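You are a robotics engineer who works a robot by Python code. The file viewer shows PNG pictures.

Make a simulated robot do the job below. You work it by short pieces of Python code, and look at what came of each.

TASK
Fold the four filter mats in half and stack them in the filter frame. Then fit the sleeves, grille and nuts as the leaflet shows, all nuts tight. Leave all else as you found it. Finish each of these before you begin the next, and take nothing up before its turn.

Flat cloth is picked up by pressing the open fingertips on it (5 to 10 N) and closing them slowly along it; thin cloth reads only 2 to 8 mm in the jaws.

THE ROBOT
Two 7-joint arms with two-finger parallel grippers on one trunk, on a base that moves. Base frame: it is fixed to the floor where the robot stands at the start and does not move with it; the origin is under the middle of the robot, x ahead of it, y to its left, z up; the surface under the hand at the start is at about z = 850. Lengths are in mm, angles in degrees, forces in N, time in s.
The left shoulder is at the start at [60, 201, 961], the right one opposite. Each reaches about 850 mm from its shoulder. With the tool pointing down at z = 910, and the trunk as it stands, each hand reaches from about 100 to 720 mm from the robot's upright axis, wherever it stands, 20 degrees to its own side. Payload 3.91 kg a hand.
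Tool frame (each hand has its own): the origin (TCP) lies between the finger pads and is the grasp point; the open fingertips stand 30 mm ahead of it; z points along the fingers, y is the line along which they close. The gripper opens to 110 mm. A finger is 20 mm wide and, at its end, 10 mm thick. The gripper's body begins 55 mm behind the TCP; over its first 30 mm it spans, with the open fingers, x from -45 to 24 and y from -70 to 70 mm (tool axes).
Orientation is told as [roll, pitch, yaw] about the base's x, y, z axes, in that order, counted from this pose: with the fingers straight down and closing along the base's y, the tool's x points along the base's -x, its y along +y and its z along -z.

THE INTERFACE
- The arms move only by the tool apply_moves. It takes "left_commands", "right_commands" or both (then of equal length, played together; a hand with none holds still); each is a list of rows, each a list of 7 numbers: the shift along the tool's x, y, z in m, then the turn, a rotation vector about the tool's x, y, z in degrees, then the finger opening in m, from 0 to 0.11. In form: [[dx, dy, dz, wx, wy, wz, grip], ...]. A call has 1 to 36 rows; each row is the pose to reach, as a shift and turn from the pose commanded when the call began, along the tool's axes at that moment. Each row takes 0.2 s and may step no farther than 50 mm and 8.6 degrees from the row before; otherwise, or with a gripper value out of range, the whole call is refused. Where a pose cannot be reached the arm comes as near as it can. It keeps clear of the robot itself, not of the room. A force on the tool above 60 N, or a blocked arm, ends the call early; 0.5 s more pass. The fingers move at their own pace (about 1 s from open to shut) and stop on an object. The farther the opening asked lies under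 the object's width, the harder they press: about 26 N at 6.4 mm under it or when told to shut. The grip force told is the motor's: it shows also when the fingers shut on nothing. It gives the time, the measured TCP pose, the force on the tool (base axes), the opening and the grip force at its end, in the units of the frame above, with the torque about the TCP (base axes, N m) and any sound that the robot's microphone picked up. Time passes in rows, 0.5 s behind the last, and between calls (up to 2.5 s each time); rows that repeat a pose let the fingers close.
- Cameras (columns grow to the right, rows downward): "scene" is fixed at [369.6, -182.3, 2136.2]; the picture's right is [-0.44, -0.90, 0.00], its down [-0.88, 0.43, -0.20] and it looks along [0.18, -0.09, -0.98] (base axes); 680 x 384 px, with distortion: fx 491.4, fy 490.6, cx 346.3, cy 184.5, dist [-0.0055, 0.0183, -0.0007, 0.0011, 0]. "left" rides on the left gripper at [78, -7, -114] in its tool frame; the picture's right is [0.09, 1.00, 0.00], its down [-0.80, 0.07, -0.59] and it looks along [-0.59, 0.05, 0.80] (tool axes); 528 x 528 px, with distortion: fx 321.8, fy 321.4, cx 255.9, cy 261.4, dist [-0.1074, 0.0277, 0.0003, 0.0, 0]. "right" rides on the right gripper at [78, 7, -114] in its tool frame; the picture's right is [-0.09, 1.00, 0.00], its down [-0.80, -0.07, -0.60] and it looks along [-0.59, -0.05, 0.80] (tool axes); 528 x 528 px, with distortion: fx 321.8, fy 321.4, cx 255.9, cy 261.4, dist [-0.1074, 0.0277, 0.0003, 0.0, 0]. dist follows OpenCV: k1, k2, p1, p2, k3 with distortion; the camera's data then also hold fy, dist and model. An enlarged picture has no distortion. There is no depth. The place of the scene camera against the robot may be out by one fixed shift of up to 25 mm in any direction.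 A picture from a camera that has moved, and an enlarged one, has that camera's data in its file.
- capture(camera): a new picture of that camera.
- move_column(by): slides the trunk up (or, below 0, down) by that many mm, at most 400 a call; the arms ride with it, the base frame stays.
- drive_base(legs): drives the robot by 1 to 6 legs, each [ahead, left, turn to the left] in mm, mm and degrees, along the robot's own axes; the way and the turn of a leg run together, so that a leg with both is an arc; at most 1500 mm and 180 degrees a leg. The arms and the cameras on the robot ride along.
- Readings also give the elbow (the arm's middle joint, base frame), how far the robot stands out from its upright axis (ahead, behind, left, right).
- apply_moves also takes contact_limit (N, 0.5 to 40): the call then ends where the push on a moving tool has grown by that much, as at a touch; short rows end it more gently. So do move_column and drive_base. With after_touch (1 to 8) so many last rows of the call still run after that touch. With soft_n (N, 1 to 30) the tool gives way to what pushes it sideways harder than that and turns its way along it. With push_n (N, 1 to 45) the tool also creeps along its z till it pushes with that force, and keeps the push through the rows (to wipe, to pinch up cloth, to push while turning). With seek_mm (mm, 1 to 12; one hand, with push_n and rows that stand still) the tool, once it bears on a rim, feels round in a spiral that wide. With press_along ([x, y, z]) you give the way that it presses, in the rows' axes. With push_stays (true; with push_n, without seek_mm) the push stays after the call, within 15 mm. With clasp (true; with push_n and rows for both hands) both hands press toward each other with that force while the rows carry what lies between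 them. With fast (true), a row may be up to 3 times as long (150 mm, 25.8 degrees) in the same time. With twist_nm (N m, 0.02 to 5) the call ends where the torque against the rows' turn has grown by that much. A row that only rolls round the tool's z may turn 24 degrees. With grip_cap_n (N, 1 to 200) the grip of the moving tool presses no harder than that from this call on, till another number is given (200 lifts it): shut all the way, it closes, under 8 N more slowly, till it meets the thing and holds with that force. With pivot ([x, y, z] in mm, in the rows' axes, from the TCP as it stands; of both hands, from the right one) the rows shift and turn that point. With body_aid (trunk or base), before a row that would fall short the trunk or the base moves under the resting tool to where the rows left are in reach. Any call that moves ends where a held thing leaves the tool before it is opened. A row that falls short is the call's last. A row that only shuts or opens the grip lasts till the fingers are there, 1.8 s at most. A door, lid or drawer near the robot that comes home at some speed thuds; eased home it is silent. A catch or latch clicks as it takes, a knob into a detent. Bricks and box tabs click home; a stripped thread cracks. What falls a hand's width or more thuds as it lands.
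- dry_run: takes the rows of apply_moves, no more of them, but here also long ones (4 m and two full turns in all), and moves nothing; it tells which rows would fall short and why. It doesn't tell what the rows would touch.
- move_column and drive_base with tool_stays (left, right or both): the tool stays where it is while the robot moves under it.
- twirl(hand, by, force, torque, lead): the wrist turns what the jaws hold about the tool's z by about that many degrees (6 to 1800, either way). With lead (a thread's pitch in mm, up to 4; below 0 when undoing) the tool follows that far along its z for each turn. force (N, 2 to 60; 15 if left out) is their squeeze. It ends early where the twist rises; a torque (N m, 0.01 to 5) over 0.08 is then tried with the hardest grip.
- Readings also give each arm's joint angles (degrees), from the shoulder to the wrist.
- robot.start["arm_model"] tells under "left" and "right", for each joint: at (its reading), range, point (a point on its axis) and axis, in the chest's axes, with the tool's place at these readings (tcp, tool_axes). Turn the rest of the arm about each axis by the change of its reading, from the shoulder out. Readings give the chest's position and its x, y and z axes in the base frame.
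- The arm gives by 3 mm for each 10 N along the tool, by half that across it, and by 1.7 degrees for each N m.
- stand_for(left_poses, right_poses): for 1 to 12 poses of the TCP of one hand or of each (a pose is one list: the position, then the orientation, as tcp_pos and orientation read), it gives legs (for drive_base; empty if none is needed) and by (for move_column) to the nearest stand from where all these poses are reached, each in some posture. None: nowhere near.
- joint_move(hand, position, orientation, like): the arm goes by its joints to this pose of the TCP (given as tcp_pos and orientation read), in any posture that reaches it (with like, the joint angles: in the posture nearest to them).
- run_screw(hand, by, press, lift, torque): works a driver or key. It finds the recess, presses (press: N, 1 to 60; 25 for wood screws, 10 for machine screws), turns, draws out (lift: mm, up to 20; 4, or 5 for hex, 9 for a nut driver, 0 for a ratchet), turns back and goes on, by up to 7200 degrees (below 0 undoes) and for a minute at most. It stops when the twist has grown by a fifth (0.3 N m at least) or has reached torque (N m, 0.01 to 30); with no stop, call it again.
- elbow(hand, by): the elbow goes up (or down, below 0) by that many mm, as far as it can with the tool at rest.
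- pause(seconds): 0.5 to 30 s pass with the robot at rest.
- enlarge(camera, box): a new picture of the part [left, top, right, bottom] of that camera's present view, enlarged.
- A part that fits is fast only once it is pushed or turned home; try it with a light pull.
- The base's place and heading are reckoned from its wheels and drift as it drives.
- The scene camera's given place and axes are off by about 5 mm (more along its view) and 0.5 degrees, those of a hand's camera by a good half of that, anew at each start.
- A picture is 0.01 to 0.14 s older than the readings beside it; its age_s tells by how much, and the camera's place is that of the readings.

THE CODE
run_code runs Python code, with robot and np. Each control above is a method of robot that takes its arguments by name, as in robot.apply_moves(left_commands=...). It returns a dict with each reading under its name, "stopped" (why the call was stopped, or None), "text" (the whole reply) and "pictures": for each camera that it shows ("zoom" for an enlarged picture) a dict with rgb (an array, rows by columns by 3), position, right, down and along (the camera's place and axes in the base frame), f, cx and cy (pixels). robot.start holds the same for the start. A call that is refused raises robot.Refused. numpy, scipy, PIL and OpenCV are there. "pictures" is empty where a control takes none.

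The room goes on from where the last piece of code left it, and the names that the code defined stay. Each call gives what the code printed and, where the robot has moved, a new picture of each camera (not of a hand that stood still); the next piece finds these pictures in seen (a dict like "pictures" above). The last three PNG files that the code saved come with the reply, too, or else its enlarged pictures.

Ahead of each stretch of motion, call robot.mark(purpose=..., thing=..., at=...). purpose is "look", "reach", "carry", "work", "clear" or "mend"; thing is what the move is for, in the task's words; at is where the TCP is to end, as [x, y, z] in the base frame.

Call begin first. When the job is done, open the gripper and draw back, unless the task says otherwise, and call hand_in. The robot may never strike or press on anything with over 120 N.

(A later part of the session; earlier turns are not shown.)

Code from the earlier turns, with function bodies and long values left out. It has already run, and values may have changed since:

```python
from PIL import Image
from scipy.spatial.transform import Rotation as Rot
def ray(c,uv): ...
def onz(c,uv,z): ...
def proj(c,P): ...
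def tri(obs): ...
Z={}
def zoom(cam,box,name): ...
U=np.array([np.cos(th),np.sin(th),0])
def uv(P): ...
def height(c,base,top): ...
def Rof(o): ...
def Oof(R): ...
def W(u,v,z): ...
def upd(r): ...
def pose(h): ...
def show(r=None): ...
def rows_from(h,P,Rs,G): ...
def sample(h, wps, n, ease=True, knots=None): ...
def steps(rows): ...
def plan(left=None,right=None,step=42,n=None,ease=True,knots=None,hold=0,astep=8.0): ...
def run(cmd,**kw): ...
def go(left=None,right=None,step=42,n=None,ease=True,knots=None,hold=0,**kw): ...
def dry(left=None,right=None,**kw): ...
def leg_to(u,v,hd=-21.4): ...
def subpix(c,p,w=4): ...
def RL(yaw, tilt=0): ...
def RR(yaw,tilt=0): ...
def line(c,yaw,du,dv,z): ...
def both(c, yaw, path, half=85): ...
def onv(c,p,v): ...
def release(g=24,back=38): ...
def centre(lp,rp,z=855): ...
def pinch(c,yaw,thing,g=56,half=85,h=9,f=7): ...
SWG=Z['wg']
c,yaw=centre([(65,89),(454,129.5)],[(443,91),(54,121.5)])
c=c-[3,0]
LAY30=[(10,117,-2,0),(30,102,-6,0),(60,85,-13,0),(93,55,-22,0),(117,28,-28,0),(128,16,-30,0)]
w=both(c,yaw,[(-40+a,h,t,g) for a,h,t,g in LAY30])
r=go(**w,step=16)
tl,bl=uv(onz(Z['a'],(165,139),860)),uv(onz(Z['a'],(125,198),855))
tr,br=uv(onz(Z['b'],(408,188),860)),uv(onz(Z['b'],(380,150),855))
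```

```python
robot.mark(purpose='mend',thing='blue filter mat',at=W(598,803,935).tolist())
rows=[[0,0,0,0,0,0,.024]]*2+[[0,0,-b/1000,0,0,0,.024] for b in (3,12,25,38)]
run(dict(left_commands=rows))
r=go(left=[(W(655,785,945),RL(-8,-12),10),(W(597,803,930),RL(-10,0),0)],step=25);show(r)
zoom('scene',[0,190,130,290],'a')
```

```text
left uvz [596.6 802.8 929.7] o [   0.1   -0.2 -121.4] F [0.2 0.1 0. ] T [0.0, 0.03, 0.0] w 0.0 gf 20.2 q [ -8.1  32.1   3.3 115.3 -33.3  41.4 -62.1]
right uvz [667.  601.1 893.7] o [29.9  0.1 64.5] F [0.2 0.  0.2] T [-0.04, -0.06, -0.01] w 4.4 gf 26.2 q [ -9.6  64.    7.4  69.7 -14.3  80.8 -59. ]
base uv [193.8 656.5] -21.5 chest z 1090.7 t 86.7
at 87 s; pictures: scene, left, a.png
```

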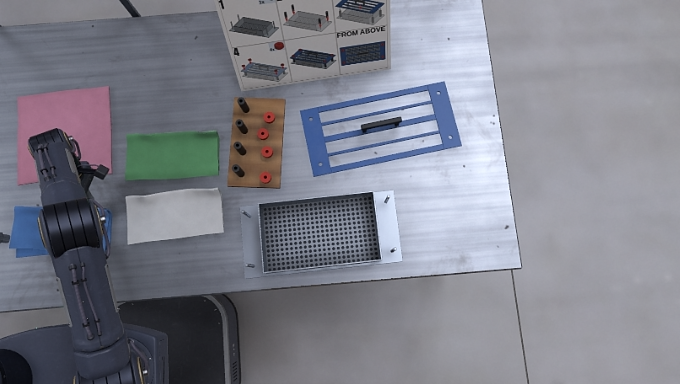

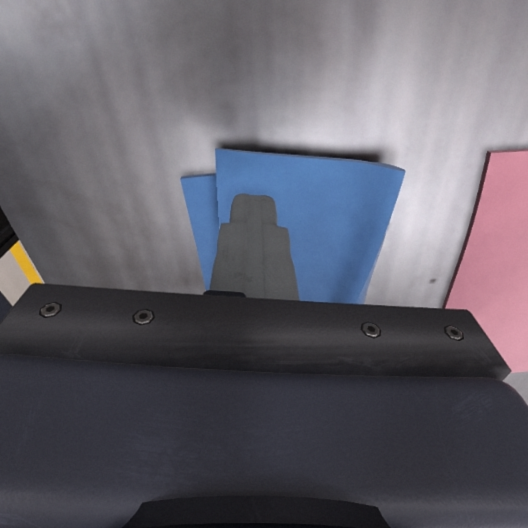

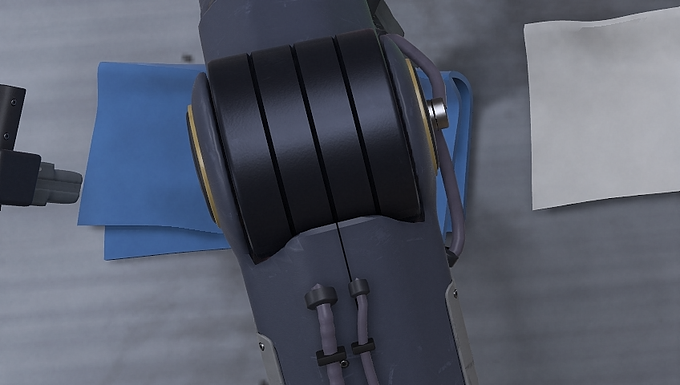

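```python
cl=seen['left']
tl,bl=uv(onz(cl,(216,149),860)),uv(onz(cl,(181,178),855));print(tl,bl,tl-bl,'crease',uv(onz(cl,(405,170),868)))
print('scene',uv(onz(Z['a'],(78,225),860))-uv(onz(Z['a'],(104,261),855)))
robot.mark(purpose='mend',thing='blue filter mat',at=W(570,788,888).tolist())
r=go(left=[(W(596,803,893),RL(-10,0),0)],step=20)
Rl=pose('left')[1];d=Rl.T@W(-26,-15,0)/1000
rows=[[0,0,0,0,0,0,0]]*5+[list(d*s)+[0,0,-6*s,0] for s in np.linspace(0.1,1,10)]
r=run(dict(left_commands=rows),push_n=3);show(r)
```

```text
[576.3 827.8 860. ] [551.2 810.6 855. ] [25.2 17.2  5. ] crease [683.8 809.7 868. ]
scene [25.1 15.3  5. ]
left uvz [570.3 788.3 886.9] o [  -0.1    0.  -115.6] F [0.6 0.3 2.2] T [-0.03, -0.01, 0.01] w 0.0 gf 19.9 q [-13.5  37.6  -2.2 120.5 -37.   31.5 -49.1]
right uvz [667.  601.  893.7] o [29.9  0.1 64.5] F [0.1 0.  0.2] T [-0.04, -0.07, -0.02] w 4.4 gf 26.4 q [ -9.6  64.    7.4  69.7 -14.3  80.8 -59. ]
base uv [193.8 656.5] -21.5 chest z 1090.7 t 90.9
at 91 s; pictures: scene, left
```

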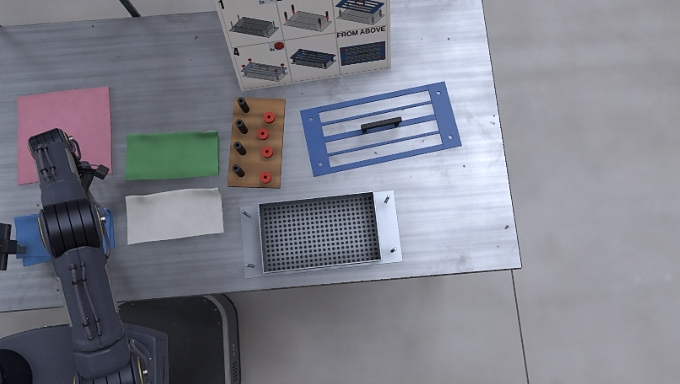

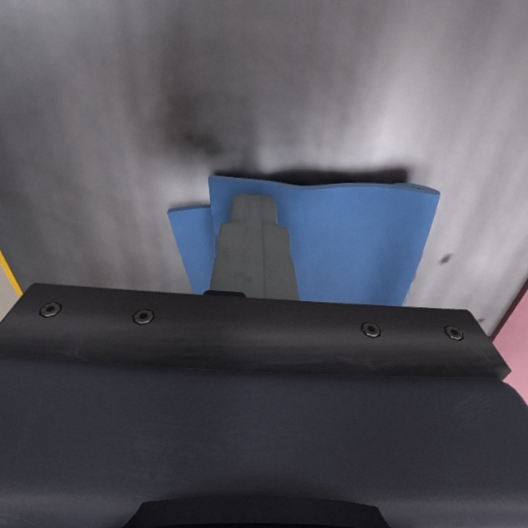

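```python
def RRs(yaw,lean): # right hand, fingers leaning toward the left (+v)
    return Rot.from_rotvec(np.radians(lean)*Rot.from_euler('z',yaw,degrees=True).apply(U)).as_matrix()@RR(yaw)
print(uv(RRs(0,20)[:,2]*100))
robot.mark(purpose='mend',thing='blue filter mat',at=W(525,680,920).tolist())
rows=[[0,0,0,0,0,0,.024]]*2+[[0,0,-b/1000,0,0,0,.024] for b in (3,12,25,38)]
rl=[[0,0,-b/1000,0,0,0,0] for b in (2,6,12,20,26,30)]
run(dict(right_commands=rows,left_commands=rl))
w=dict(left=[(W(562,803,918),RL(-2,0),0),(W(556,815,915),RL(0,0),0)],right=[(W(630,630,950),RR(-2,-12),12),(W(522,680,925),RRs(0,18),0)])
dry(**w,step=28)
r=go(**w,step=28);show(r)
```

```text
[  0.   34.2 -94. ]
every row is in reach
left uvz [556.  814.9 915.6] o [   0.1    0.1 -111.3] F [ 0.2 -0.5 -0.2] T [0.07, 0.02, -0.01] w 0.0 gf 20.4 q [-11.1  29.7  -1.9 123.9 -34.8  34.7 -50.3]
right uvz [521.4 680.1 925.2] o [ -0.5 -17.9  68.7] F [ 0.  -0.2  0.3] T [0.02, 0.02, -0.01] w 0.0 gf 20.5 q [-23.5  38.4   9.6 122.5 -22.3  21.6 -38.3]
base uv [193.8 656.5] -21.5 chest z 1090.7 t 95.0
at 95 s; pictures: scene, right, left
```

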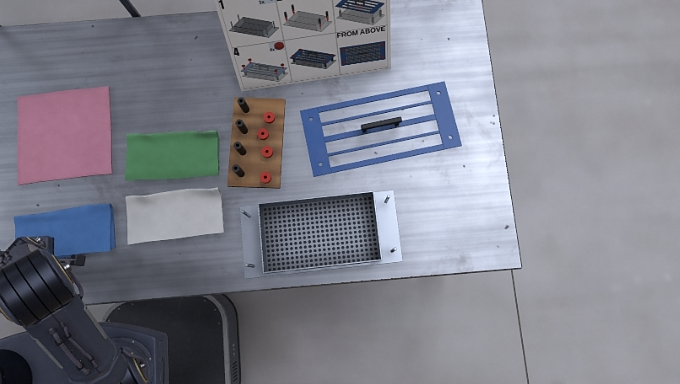

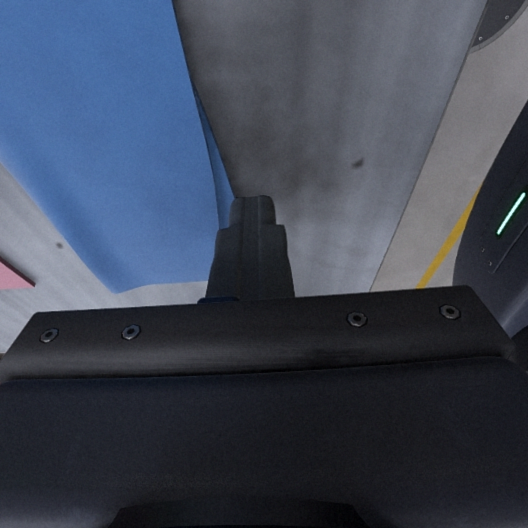

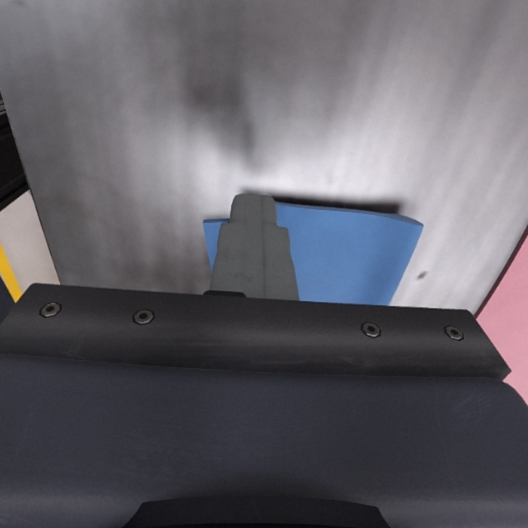

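```python
cl,cr=seen['left'],seen['right']
print('B',uv(onz(cl,(203,221),855)),'bottom L edge',uv(onz(cl,(230,219),855)),'bottom near edge',uv(onz(cl,(213,270),855)))
print('top L edge',uv(onz(cl,[(278,203),(330,207),(380,212)],859)))
print('bottom near edge R',uv(onz(cr,[(197,95),(215,145),(234,197)],855)))
print('top near edge R',uv(onz(cr,[(175,20),(192,85),(205,140),(214,180),(219,226)],860)))
zoom('right',[150,60,330,240],'a');zoom('left',[180,160,320,300],'b');zoom('scene',[0,195,130,275],'c')
```

```text
B [525.4 793.3 855. ] bottom L edge [542.  796.2 855. ] bottom near edge [532.  755.3 855. ]
top L edge [[569.6 811.4 859. ]
 [600.6 811.7 859. ]
 [631.7 811.5 859. ]]
bottom near edge R [[545.9 644.7 855. ]
 [542.4 673.7 855. ]
 [537.3 713.2 855. ]]
top near edge R [[546.8 610.5 860. ]
 [546.1 637.3 860. ]
 [546.1 666.7 860. ]
 [546.4 693.9 860. ]
 [550.5 734.2 860. ]]
at 95 s; pictures: a.png, b.png, c.png
```

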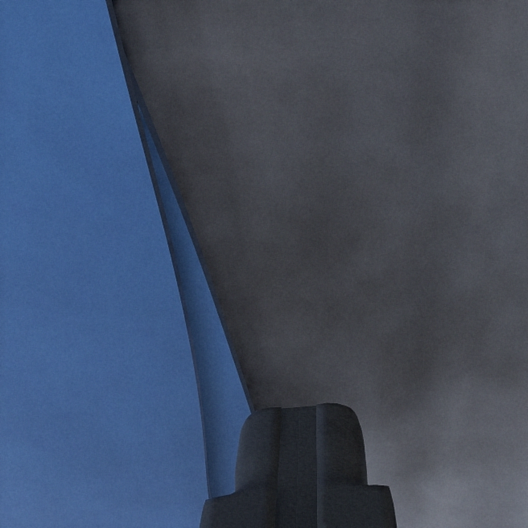

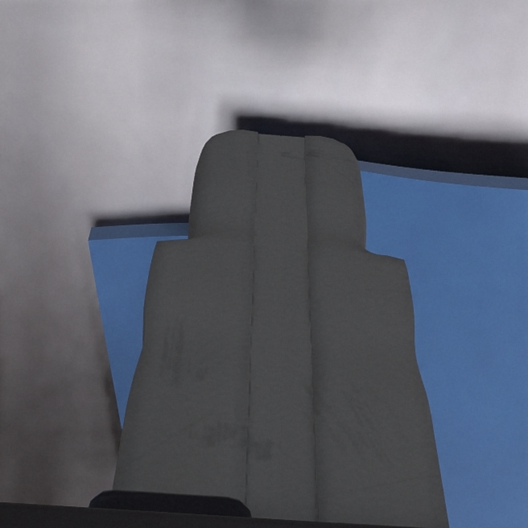

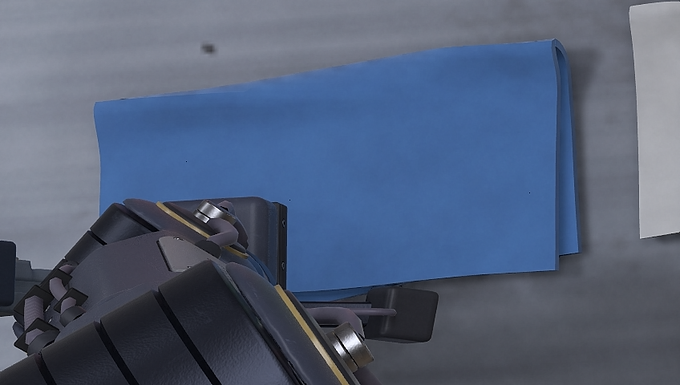

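```python
Rr=RRs(0,24)
w=dict(left=[(W(556,814,890),RL(0,0),0)],right=[(W(532.5,726,863)-30*Rr[:,2],Rr,0)])
dry(**w,step=18)
robot.mark(purpose='mend',thing='blue filter mat',at=W(532,807,884).tolist())
r=go(**w,step=18);show(r)
still=[[0,0,0,0,0,0,0]]*6
r=run(dict(right_commands=still),push_n=4,push_stays=True);show(r)
Rl=pose('left')[1];d=Rl.T@W(-24,-7,0)/1000
rows=[[0,0,0,0,0,0,0]]*5+[list(d*s)+[0,0,0,0] for s in np.linspace(0.1,1,10)]
r=run(dict(left_commands=rows),push_n=3);show(r)
```

```text
every row is in reach
left uvz [556.3 814.7 889.4] o [   0.     0.1 -111.4] F [ 0.  -0.2  0.5] T [0.04, 0.01, -0.01] w 0.0 gf 20.4 q [-11.4  34.3  -4.2 124.2 -37.7  29.8 -47.8]
right uvz [533.3 713.7 889.6] o [  0.5 -24.3  68.4] F [0.  0.  0.4] T [-0.01, 0.0, -0.01] w 0.0 gf 20.3 q [-19.6  47.9  11.9 118.9 -22.3  13.1 -40.6]
base uv [193.8 656.5] -21.5 chest z 1090.7 t 96.2
left uvz [556.3 814.6 889.8] o [   0.     0.1 -111.4] F [ 0.3 -0.4  0. ] T [0.05, 0.05, -0.01] w 0.0 gf 20.6 q [-11.4  34.2  -4.1 124.2 -37.7  29.8 -47.8]
right uvz [532.8 716.5 884.2] o [  0.4 -24.3  68.4] F [ 0.  -0.5  2.7] T [-0.01, 0.03, 0.0] w 0.0 gf 20.0 q [-20.3  49.   11.3 118.6 -22.5  12.1 -40.3]
base uv [193.8 656.5] -21.5 chest z 1090.7 t 97.7
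left uvz [532.7 807.3 884. ] o [   0.1    0.1 -111.3] F [ 1.  -0.6  2.4] T [0.03, 0.04, 0.0] w 0.0 gf 20.7 q [-14.9  34.3  -6.3 128.6 -39.9  26.  -42.9]
right uvz [532.7 716.5 884. ] o [  0.4 -24.3  68.4] F [-0.3 -0.7  4. ] T [0.01, 0.0, -0.01] w 0.0 gf 20.5 q [-20.4  49.   11.2 118.6 -22.5  12.1 -40.3]
base uv [193.8 656.5] -21.5 chest z 1090.7 t 101.1
at 101 s; pictures: scene, right, left
```

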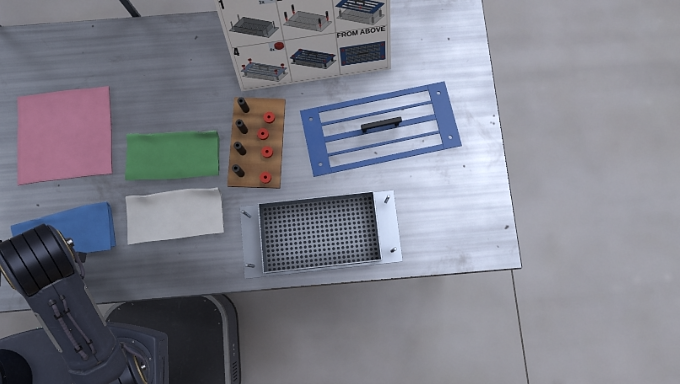

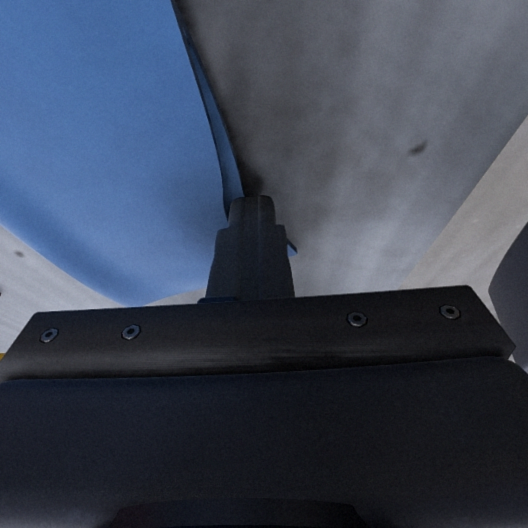

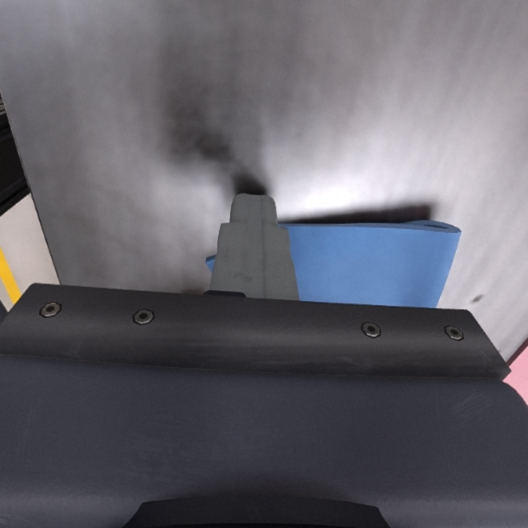

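```python
cl=seen['left'];print(uv(onz(cl,[(206,260),(461,231)],857)))
zoom('right',[170,130,330,290],'a')
robot.mark(purpose='mend',thing='blue filter mat',at=W(560,790,950).tolist())
w=dict(left=[(W(533,807,900),RL(0,0),0),(W(572,775,950),RL(0,0),20)],right=[(W(530,712,900),RRs(0,22),0),(W(575,600,955),RR(0,0),20)])
r=go(**w,step=28);show(r)
zoom('left',[130,90,430,300],'b');zoom('scene',[0,195,130,275],'c')
```

```text
[[508.2 780.8 857. ]
 [642.1 811.7 857. ]]
left uvz [571.4 775.1 948.8] o [  -0.3    0.  -111.3] F [ 0.2 -0.4 -0.3] T [0.05, 0.03, -0.01] w 20.9 gf 0.2 q [-15.8  29.3   1.8 118.2 -30.   43.1 -48.4]
right uvz [575.3 599.9 954.8] o [ 0.1 -0.1 68.8] F [0.2 0.  0.4] T [0.01, 0.04, -0.01] w 20.0 gf 0.1 q [-24.7  34.5   2.2 112.9 -27.3  45.2 -42.1]
base uv [193.8 656.5] -21.5 chest z 1090.7 t 103.4
at 103 s; pictures: scene, right, left, a.png, b.png, c.png
```

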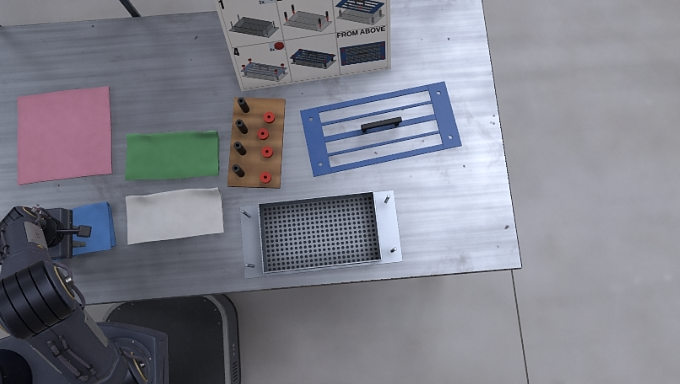

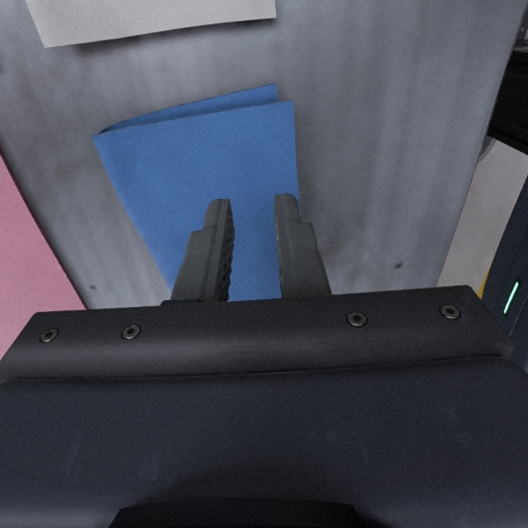

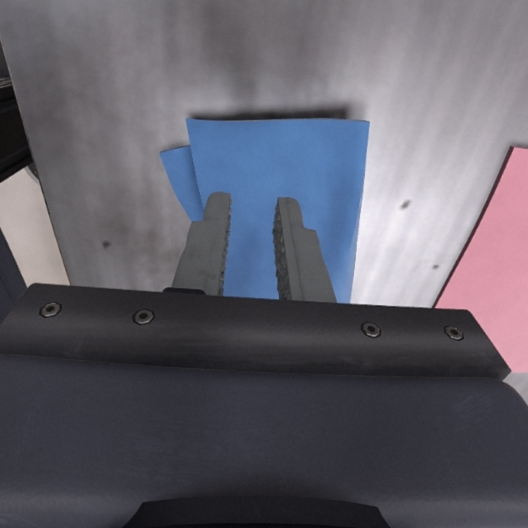

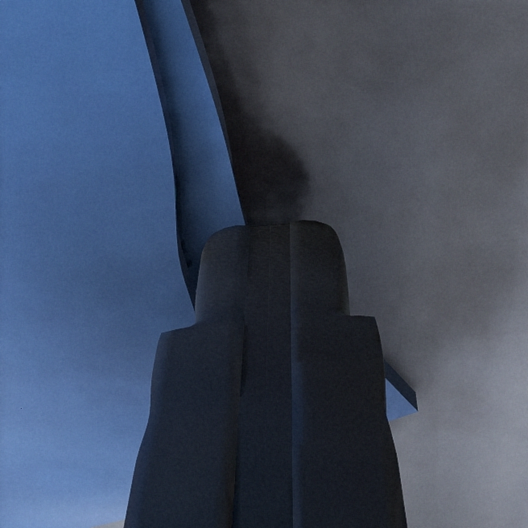

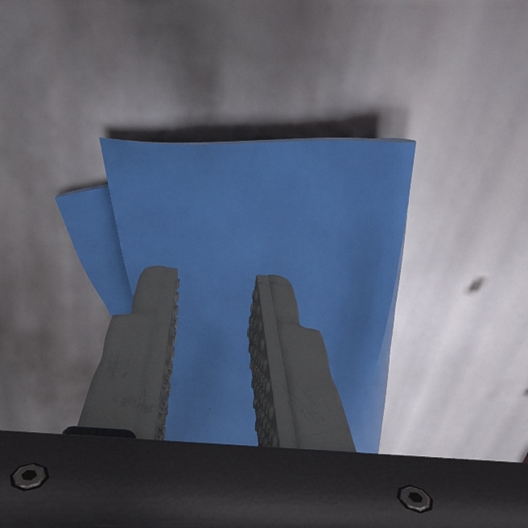

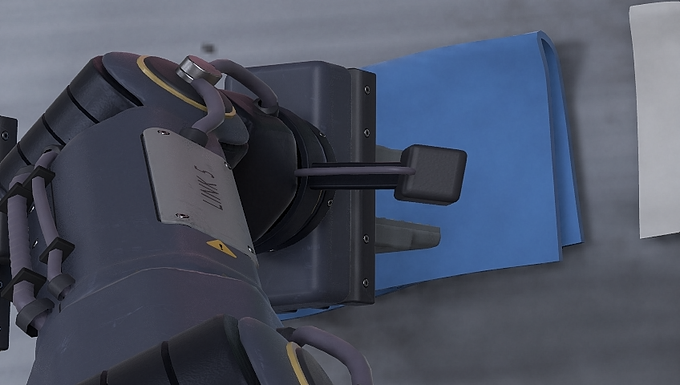

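```python
cl,cr=seen['left'],seen['right']
print('top L corner',uv(onz(Z['b'],(100,139),860)),'edge',uv(onz(Z['b'],[(180,143),(300,140)],860)).ravel(),'crease L',uv(onz(Z['b'],(416,141),868)))
print('bottom L corner',uv(onz(Z['b'],(55,197),855)),'edge',uv(onz(Z['b'],(107,185),855)))
print('top R',uv(onz(cr,(294,101),860)),'bottom R',uv(onz(cr,(277,84),855)),'crease R',uv(onz(cr,(93,137),868)))
```

```text
top L corner [526.1 807.  860. ] edge [554.2 808.2 860.  596.3 813.  860. ] crease L [634.2 817.9 868. ]
bottom L corner [507.  783.4 855. ] edge [527.1 789.8 855. ]
top R [549.1 558.7 860. ] bottom R [558.5 549.1 855. ] crease R [674.  565.6 868. ]
at 103 s; pictures: none, as the robot has not moved
```

```python
robot.mark(purpose='mend',thing='blue filter mat',at=W(546,808.5,884).tolist())
r=go(left=[(W(547,808,905),RL(14,0),30),(W(546,808.5,890),RL(15,0),30)],step=20)
rows=[[0,0,0,0,0,0,.030]]*5+[[0,0,0,0,0,0,x/1000] for x in np.linspace(26,0,8)]+[[0,0,0,0,0,0,0]]*3
r=run(dict(left_commands=rows),push_n=6);show(r)
zoom('left',[180,130,330,280],'a')
r=go(left=[(W(556,808,925),RL(15,0),0)],step=12);show(r)
zoom('left',[130,100,400,300],'b')
```

```text
left uvz [547.4 808.6 883.7] o [  0.1  -0.2 -96.8] F [ 0.  -0.3  5.9] T [0.0, 0.06, 0.0] w 2.4 gf 25.7 q [-15.3  35.3  -7.9 125.8 -35.6  26.6 -33.5]
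right uvz [575.1 600.  954.7] o [ 0.1 -0.2 68.8] F [0.3 0.1 0.4] T [0.0, 0.05, -0.01] w 20.0 gf 0.0 q [-24.7  34.6   2.2 112.9 -27.3  45.2 -42.1]
base uv [193.8 656.5] -21.5 chest z 1090.7 t 110.4
left uvz [555.2 807.4 922.8] o [ -0.1  -0.1 -96.2] F [ 0.4 -0.2 -0.4] T [0.01, 0.05, -0.02] w 2.4 gf 25.9 q [-14.7  29.   -4.3 123.7 -31.3  35.3 -36.9]
right uvz [575.2 600.1 954.8] o [ 0.1 -0.2 68.8] F [0.2 0.  0.4] T [0.03, 0.02, -0.02] w 20.0 gf 0.1 q [-24.7  34.5   2.2 112.9 -27.3  45.2 -42.1]
base uv [193.8 656.5] -21.5 chest z 1090.7 t 111.7
at 112 s; pictures: scene, left, a.png, b.png
```

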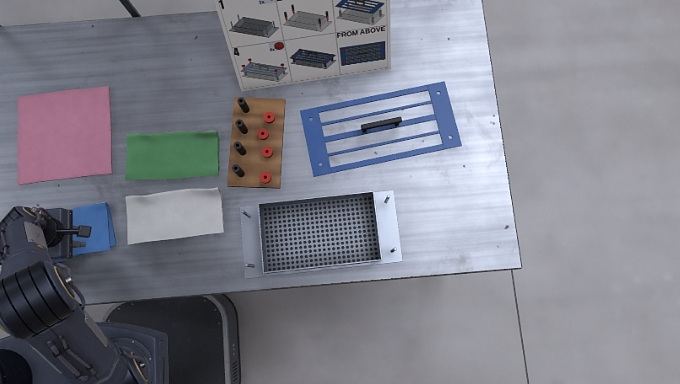

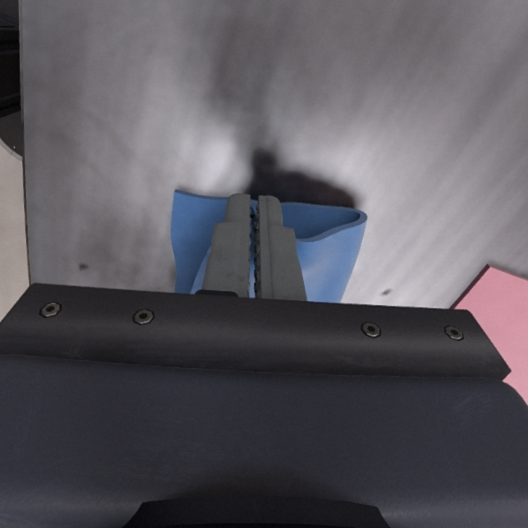

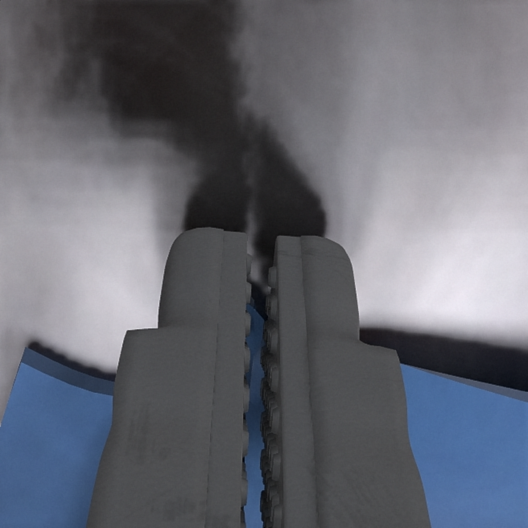

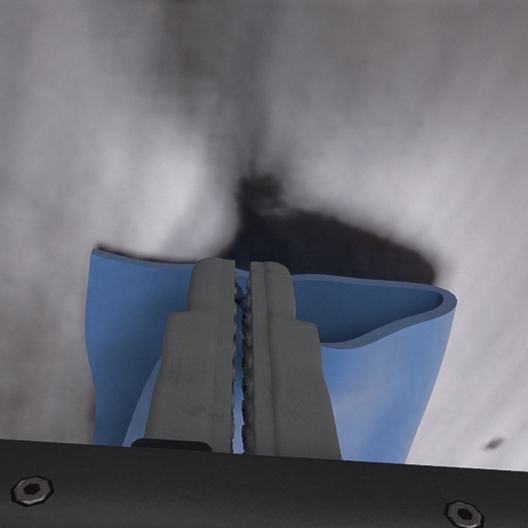

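```python
robot.mark(purpose='mend',thing='blue filter mat',at=W(650,812,975).tolist())
w=dict(left=[(W(585,808,955),RL(12,0),0),(W(620,810,972),RL(9,0),0),(W(655,812,975),RL(6,0),0)],right=[(W(560,595,975),RR(0,0),10),(W(545,595,990),RR(0,0),0),(W(540,595,995),RR(0,0),0)])
r=go(**w,step=14);show(r)
zoom('scene',[0,185,140,275],'c')
```

```text
left uvz [655.  811.9 974.7] o [   0.     0.  -105.4] F [ 0.2  0.  -0.6] T [-0.02, 0.04, 0.02] w 2.4 gf 26.1 q [ -9.2  32.6   1.6 101.2 -26.2  53.  -56.3]
right uvz [540.  595.2 994.8] o [-0.2  0.3 68.8] F [0.5 0.2 0.4] T [-0.02, 0.08, -0.02] w 0.0 gf 20.3 q [-27.5  25.7   4.1 117.7 -25.3  50.2 -40.2]
base uv [193.8 656.5] -21.5 chest z 1090.7 t 114.6
at 115 s; pictures: scene, right, left, c.png
```

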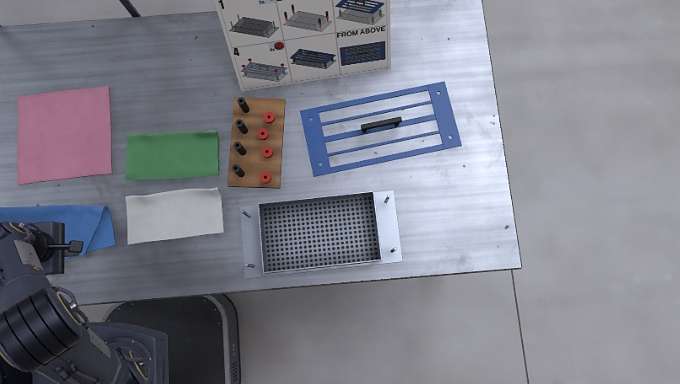

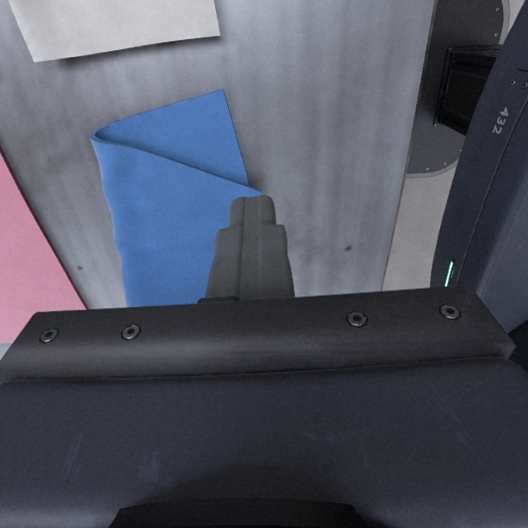

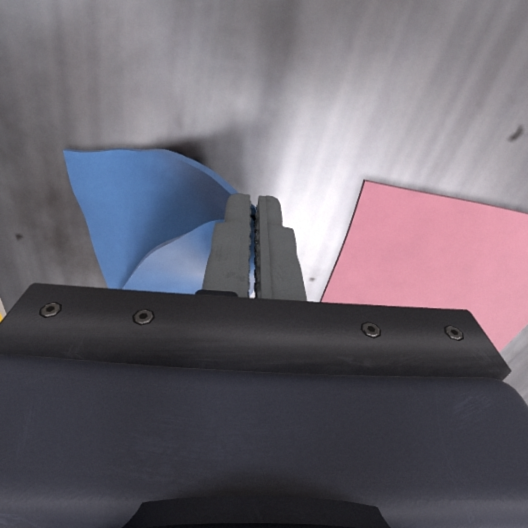

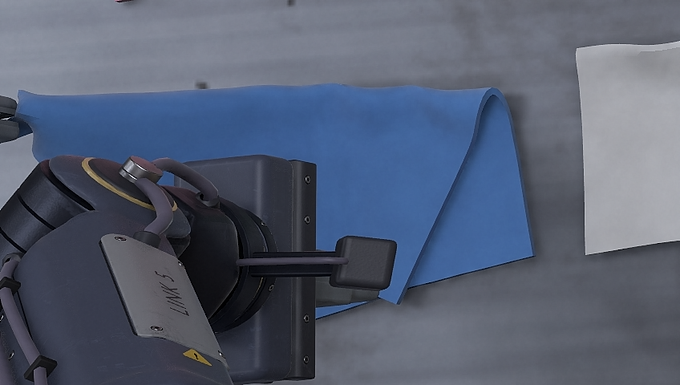

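```python
cl,cr=seen['left'],seen['right'];sz=Z['c']
off=uv(onz(cr,(224,90),855))-uv(onz(sz,(535,256),855));print('bottom R',uv(onz(cr,(224,90),855)),'scene off',off)
print('top R corner',uv(onz(sz,(399,304),860))+off,'top free edge',uv(onz(sz,(384,299),860))+off,'top R edge',uv(onz(sz,[(410,280),(440,205)],861))+off)
print('bottom edge',uv(onz(sz,[(411,288),(345,308),(318,319)],855))+off)
print('R cam: top R edge',uv(onz(cr,[(248,188),(200,169),(262,194)],860)),'bottom edge',uv(onz(cr,(248,184),855)))
print('bottom L',uv(onz(cl,(64,150),855)),uv(onz(cl,[(108,290),(150,150)],855)))
zoom('right',[190,140,310,260],'a');zoom('scene',[55,235,105,265],'b')
```

```text
bottom R [559.8 549.1 855. ] scene off [ 0.  -4.9  0. ]
top R corner [537.1 628.4 860. ] top free edge [540.9 637.4 860. ] top R edge [[550.9 621.5 861. ]
 [595.  604.3 861. ]]
bottom edge [[546.7 623.9 855. ]
 [537.9 663.5 855. ]
 [532.6 679.6 855. ]]
R cam: top R edge [[549.8 624.2 860. ]
 [586.4 604.6 860. ]
 [538.7 630.6 860. ]] bottom edge [549.8 622.8 855. ]
bottom L [513.1 794.5 855. ] [[536.6 657.7 855. ]
 [578.  805.  855. ]]
at 115 s; pictures: a.png, b.png
```

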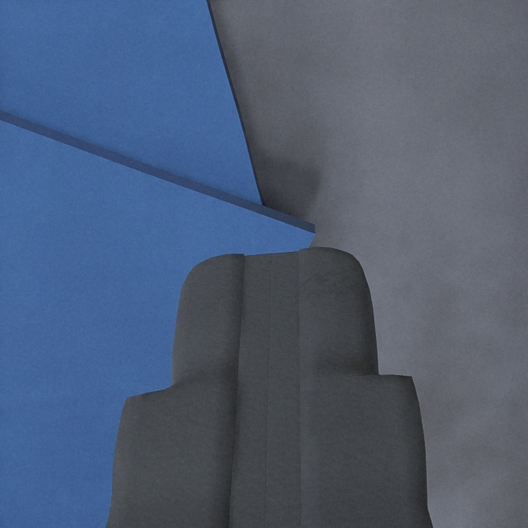

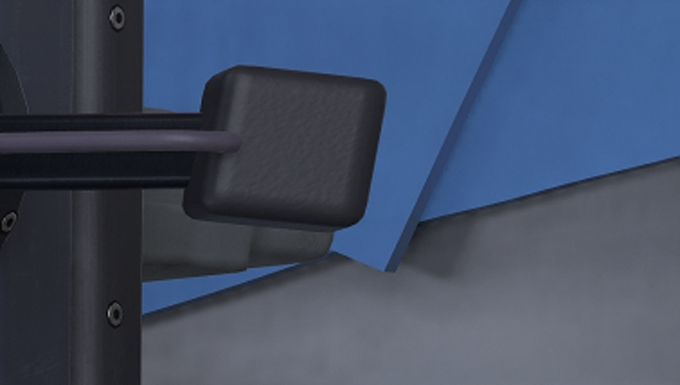

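```python
robot.mark(purpose='mend',thing='blue filter mat',at=W(533,797,905).tolist())
w=dict(left=[(W(610,806,968),RL(9,0),0),(W(565,800,945),RL(13,0),0),(W(533,796,908),RL(16,0),0)])
r=go(**w,step=12);show(r)
zoom('right',[80,50,340,310],'a');zoom('left',[160,120,420,320],'b');zoom('scene',[0,185,140,275],'c')
```

```text
left uvz [532.7 796.5 908.4] o [ -0.2   0.  -95.3] F [ 0.2 -0.3 -0.1] T [0.03, 0.02, -0.03] w 2.4 gf 25.8 q [-17.8  30.7  -5.5 127.8 -34.1  30.9 -30.2]
right uvz [540.1 595.  994.7] o [-0.2  0.3 68.8] F [0.6 0.2 0.1] T [-0.02, 0.08, -0.02] w 0.0 gf 20.1 q [-27.5  25.7   4.1 117.7 -25.3  50.2 -40.3]
base uv [193.8 656.5] -21.5 chest z 1090.7 t 118.8
at 119 s; pictures: scene, left, a.png, b.png, c.png
```

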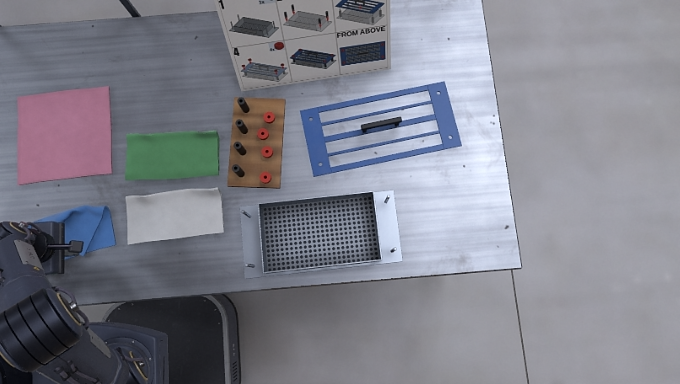

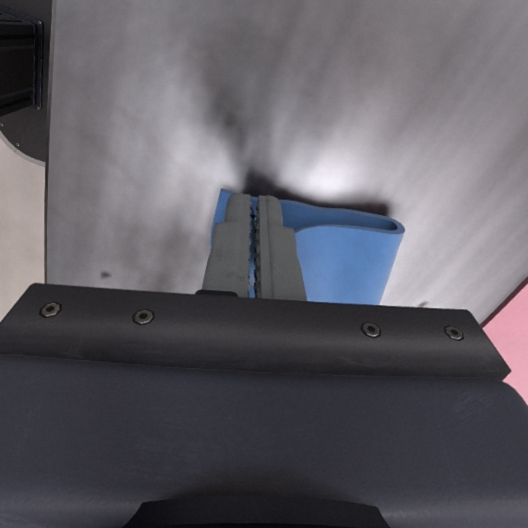

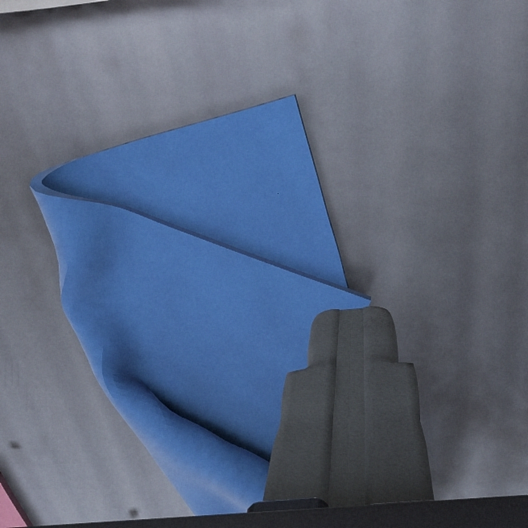

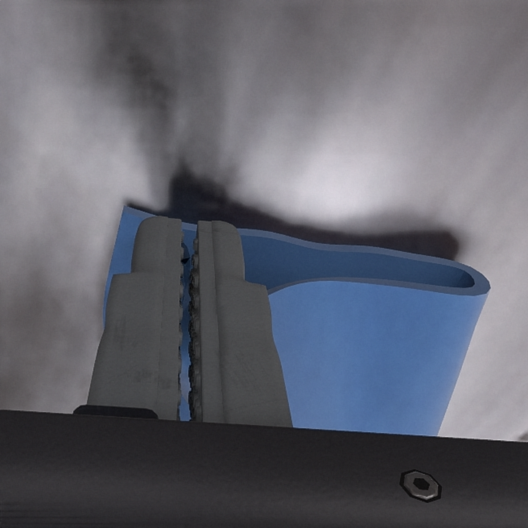

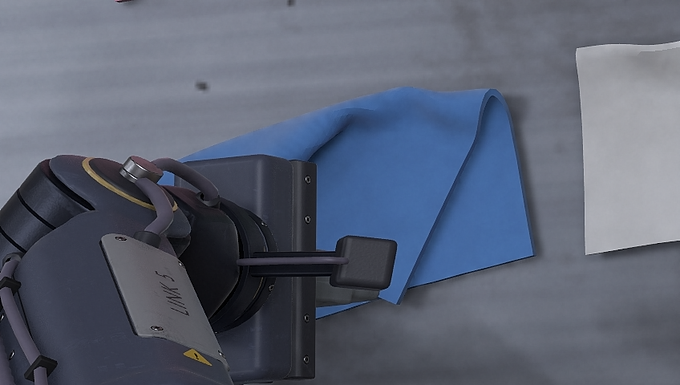

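```python
za=Z['a'];print('corner',uv(onz(za,(371,302),859)),'bottom edge',uv(onz(za,[(346,287),(296,95)],855)).ravel())
robot.mark(purpose='mend',thing='blue filter mat',at=W(548,553,884).tolist())
r=go(right=[(W(535,626,915),RR(10),0),(W(534.5,629,892),RR(11),0)],step=25)
Rl=pose('right')[1];d=Rl.T@W(13.5,-76,0)/1000
rows=[[0,0,0,0,0,0,0]]*6+[list(d*s)+[0,0,0,0] for s in np.linspace(1/16,1,16)]
r=run(dict(right_commands=rows),push_n=3);show(r)
zoom('left',[160,120,420,320],'b');zoom('scene',[0,185,140,275],'c')
```

```text
corner [538.9 630.1 859. ] bottom edge [549.3 623.9 855.  560.3 548.6 855. ]
left uvz [532.7 796.5 908.5] o [ -0.2   0.  -95.3] F [ 0.3 -0.2 -0.2] T [0.03, 0.03, -0.03] w 2.4 gf 26.0 q [-17.8  30.6  -5.5 127.8 -34.   30.9 -30.2]
right uvz [548.  553.1 884.1] o [-0.2  0.1 79.2] F [0.3 0.6 2.6] T [0.03, 0.04, 0.0] w 0.0 gf 20.1 q [-19.2  39.1  -1.9 123.2 -39.   29.5 -47. ]
base uv [193.8 656.5] -21.5 chest z 1090.7 t 125.1
at 125 s; pictures: scene, right, b.png, c.png
```

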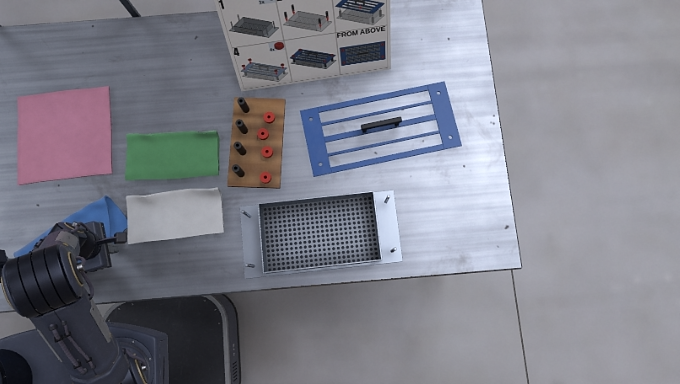

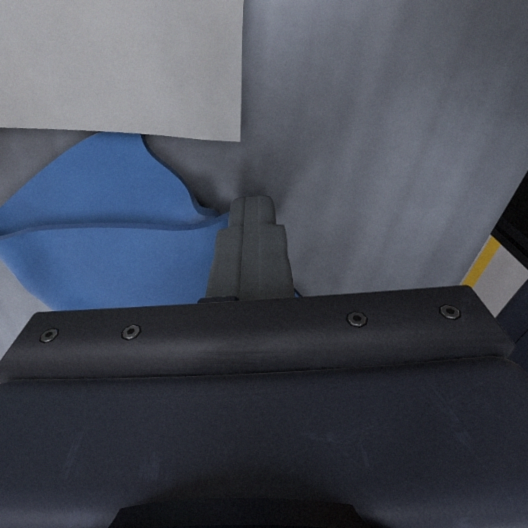

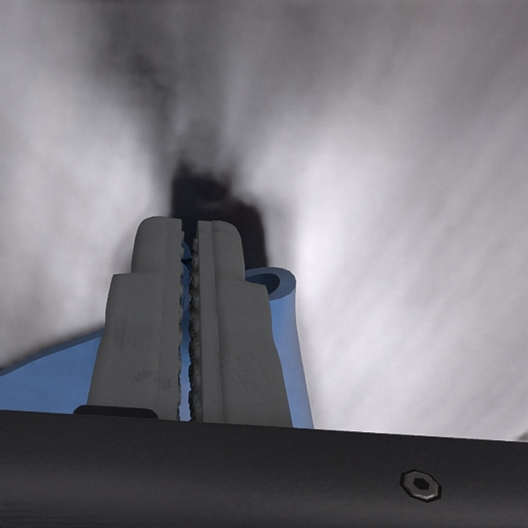

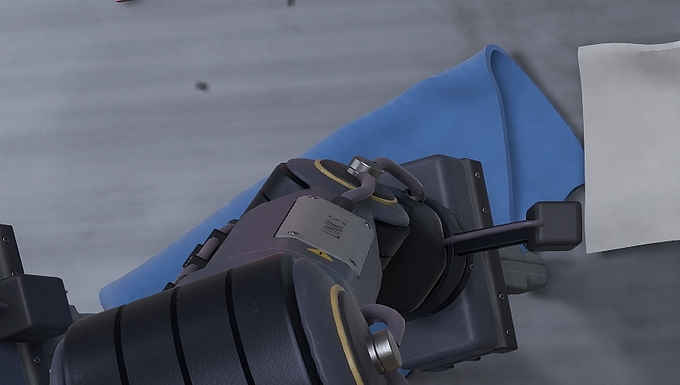

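```python
r=robot.capture(camera='left');cl=r['pictures']['left'];Image.fromarray(cl['rgb']).save('a.png')
zoom('right',[0,80,260,340],'b');zoom('scene',[0,170,240,310],'c')
print('white L corners',uv(onz(Z['c'],[(358,73),(363,208)],858)))
print('before',uv(onz(SWG,[(199,217),(206,355)],858)))
```

```text
white L corners [[685.1 525.  858. ]
 [554.7 519.6 858. ]]
before [[686.5 528.5 858. ]
 [557.8 521.3 858. ]]
at 125 s; pictures: a.png, b.png, c.png
```

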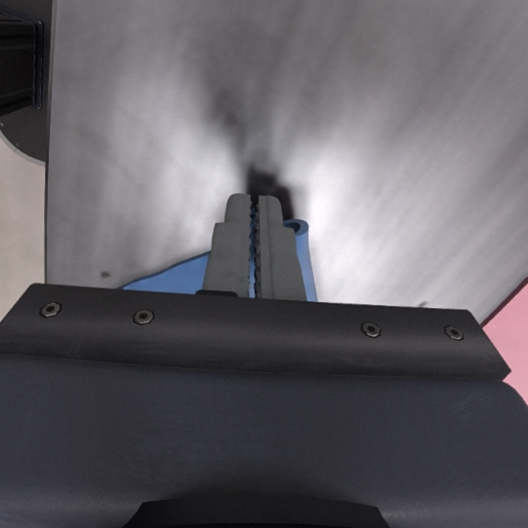

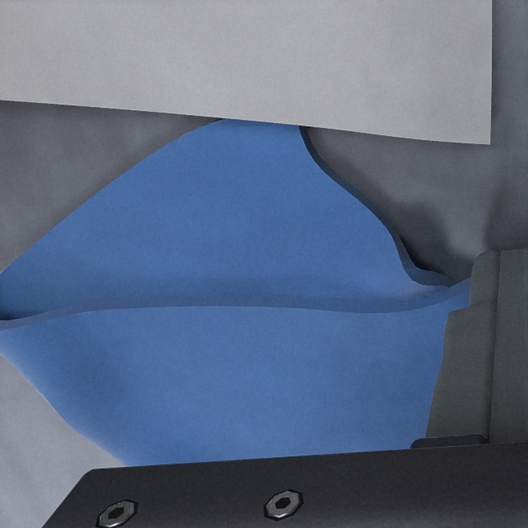

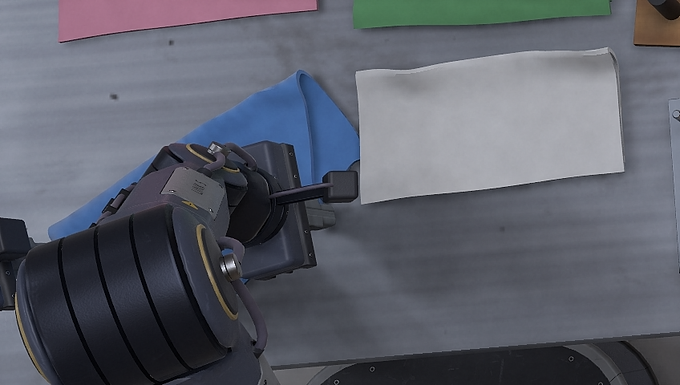

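```python
print('bottom left edge',uv(onz(cl,[(118,289),(165,268),(210,250)],855)))
zb_=Z['b'];print('bottom right edge',uv(onz(zb_,[(0,275),(100,192),(215,120)],855)),'free edge',uv(onz(zb_,[(300,127),(330,170),(395,240)],855)))
robot.mark(purpose='mend',thing='blue filter mat',at=W(490,700,945).tolist())
rl=[[0,0,0,0,0,0,.026]]*2+[[0,0,-b/1000,0,0,0,.026] for b in (4,14,26)]
rr=[[0,0,-b/1000,0,0,0,0] for b in (2,6,14,24,34)]
run(dict(left_commands=rl,right_commands=rr))
w=dict(left=[(W(495,722,948),RL(30),30)],right=[(W(622,548,945),RR(30),30)])
dry(**w,step=25)
r=go(**w,step=25);show(r)
```

```text
bottom left edge [[467.1 697.  855. ]
 [495.  728.  855. ]
 [519.  752.7 855. ]]
bottom right edge [[686.4 563.  855. ]
 [652.7 537.1 855. ]
 [621.4 517.3 855. ]] free edge [[602.4 517.  855. ]
 [596.4 526.2 855. ]
 [581.5 542.6 855. ]]
every row is in reach
left uvz [495.5 721.9 947.5] o [  0.1   0.2 -81.6] F [0.4 0.  0. ] T [0.0, 0.06, 0.0] w 28.6 gf 0.1 q [-34.1  28.1  -2.9 128.4 -26.8  37.4  -5.3]
right uvz [622.4 548.  944.7] o [ 0.2 -0.3 98.7] F [0.2 0.2 0.3] T [-0.02, 0.02, 0.01] w 29.9 gf 0.1 q [ -9.1  36.3   9.4 107.2 -33.5  48.5 -78. ]
base uv [193.8 656.5] -21.5 chest z 1090.7 t 128.3
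at 128 s; pictures: scene, right, left
```

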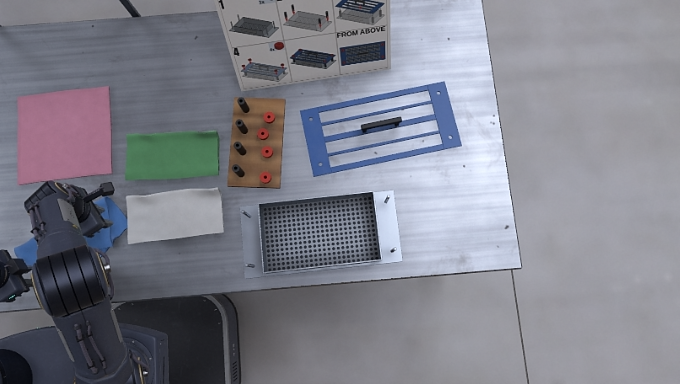

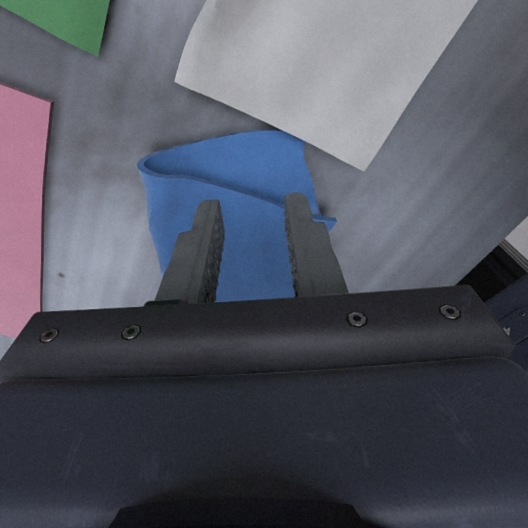

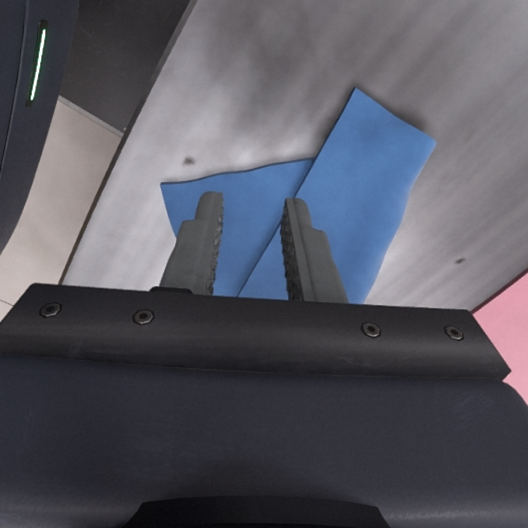

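```python
cl,cr=seen['left'],seen['right']
print('B left corner',uv(onz(cl,(160,183),855)),'left edge',uv(onz(cl,[(225,173),(312,158)],855)).ravel(),'free edge',uv(onz(cl,(175,236),855)))
print('top free edge',uv(onz(cl,[(355,87),(314,158),(296,195),(240,295)],859)))
print('R: bottom right edge',uv(onz(cr,[(150,153),(220,136),(278,129)],855)),'free edge',uv(onz(cr,[(303,141),(310,175),(320,212)],855)))
print('R: top right edge',uv(onz(cr,[(150,175),(220,184),(280,204),(336,222)],862)),'white edge',uv(onz(cr,[(176,80),(364,171)],860)))
```

```text
B left corner [446.1 679.5 855. ] left edge [479.3 710.6 855.  520.4 751.7 855. ] free edge [474.  646.9 855. ]
top free edge [[512.1 799.4 859. ]
 [520.1 753.1 859. ]
 [526.8 726.3 859. ]
 [545.4 627.8 859. ]]
R: bottom right edge [[689.8 564.3 855. ]
 [652.8 536.1 855. ]
 [622.3 517.3 855. ]] free edge [[604.8 517.1 855. ]
 [589.5 534.7 855. ]
 [569.1 555.6 855. ]]
R: top right edge [[685.  575.4 862. ]
 [641.6 562.7 862. ]
 [599.8 559.2 862. ]
 [557.7 554.8 862. ]] white edge [[686.7 515.7 860. ]
 [560.9 515.6 860. ]]
at 128 s; pictures: none, as the robot has not moved
```

```python
robot.mark(purpose='mend',thing='blue filter mat',at=W(479,684,884).tolist())
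w=dict(left=[(W(481,688,912),RL(42),34),(W(479.3,684,891),RL(44),34)],right=[(W(620,539,912),RR(4),32),(W(620,538,891),RR(0),32)])
r=go(**w,step=20)
def closing(g): return [[0,0,0,0,0,0,g/1000]]*5+[[0,0,0,0,0,0,x/1000] for x in np.linspace(g-4,0,8)]+[[0,0,0,0,0,0,0]]*3
r=run(dict(left_commands=closing(34),right_commands=closing(32)),push_n=7);show(r)
```

```text
left uvz [479.5 683.3 883.9] o [  0.2  -0.3 -67.4] F [0.8 0.3 6.9] T [0.1, -0.04, -0.02] w 4.2 gf 25.4 q [-43.8  43.3  -9.2 128.4 -26.5  22.6  16.3]
right uvz [620.4 538.4 883.6] o [-0.5 -0.2 68.7] F [ 0.7 -0.8  7.7] T [-0.02, 0.05, 0.01] w 4.2 gf 15.8 q [-13.2  43.1  -1.3 109.7 -33.2  35.8 -49.4]
base uv [193.8 656.5] -21.4 chest z 1090.7 t 134.0
at 134 s; pictures: scene, right, left
```

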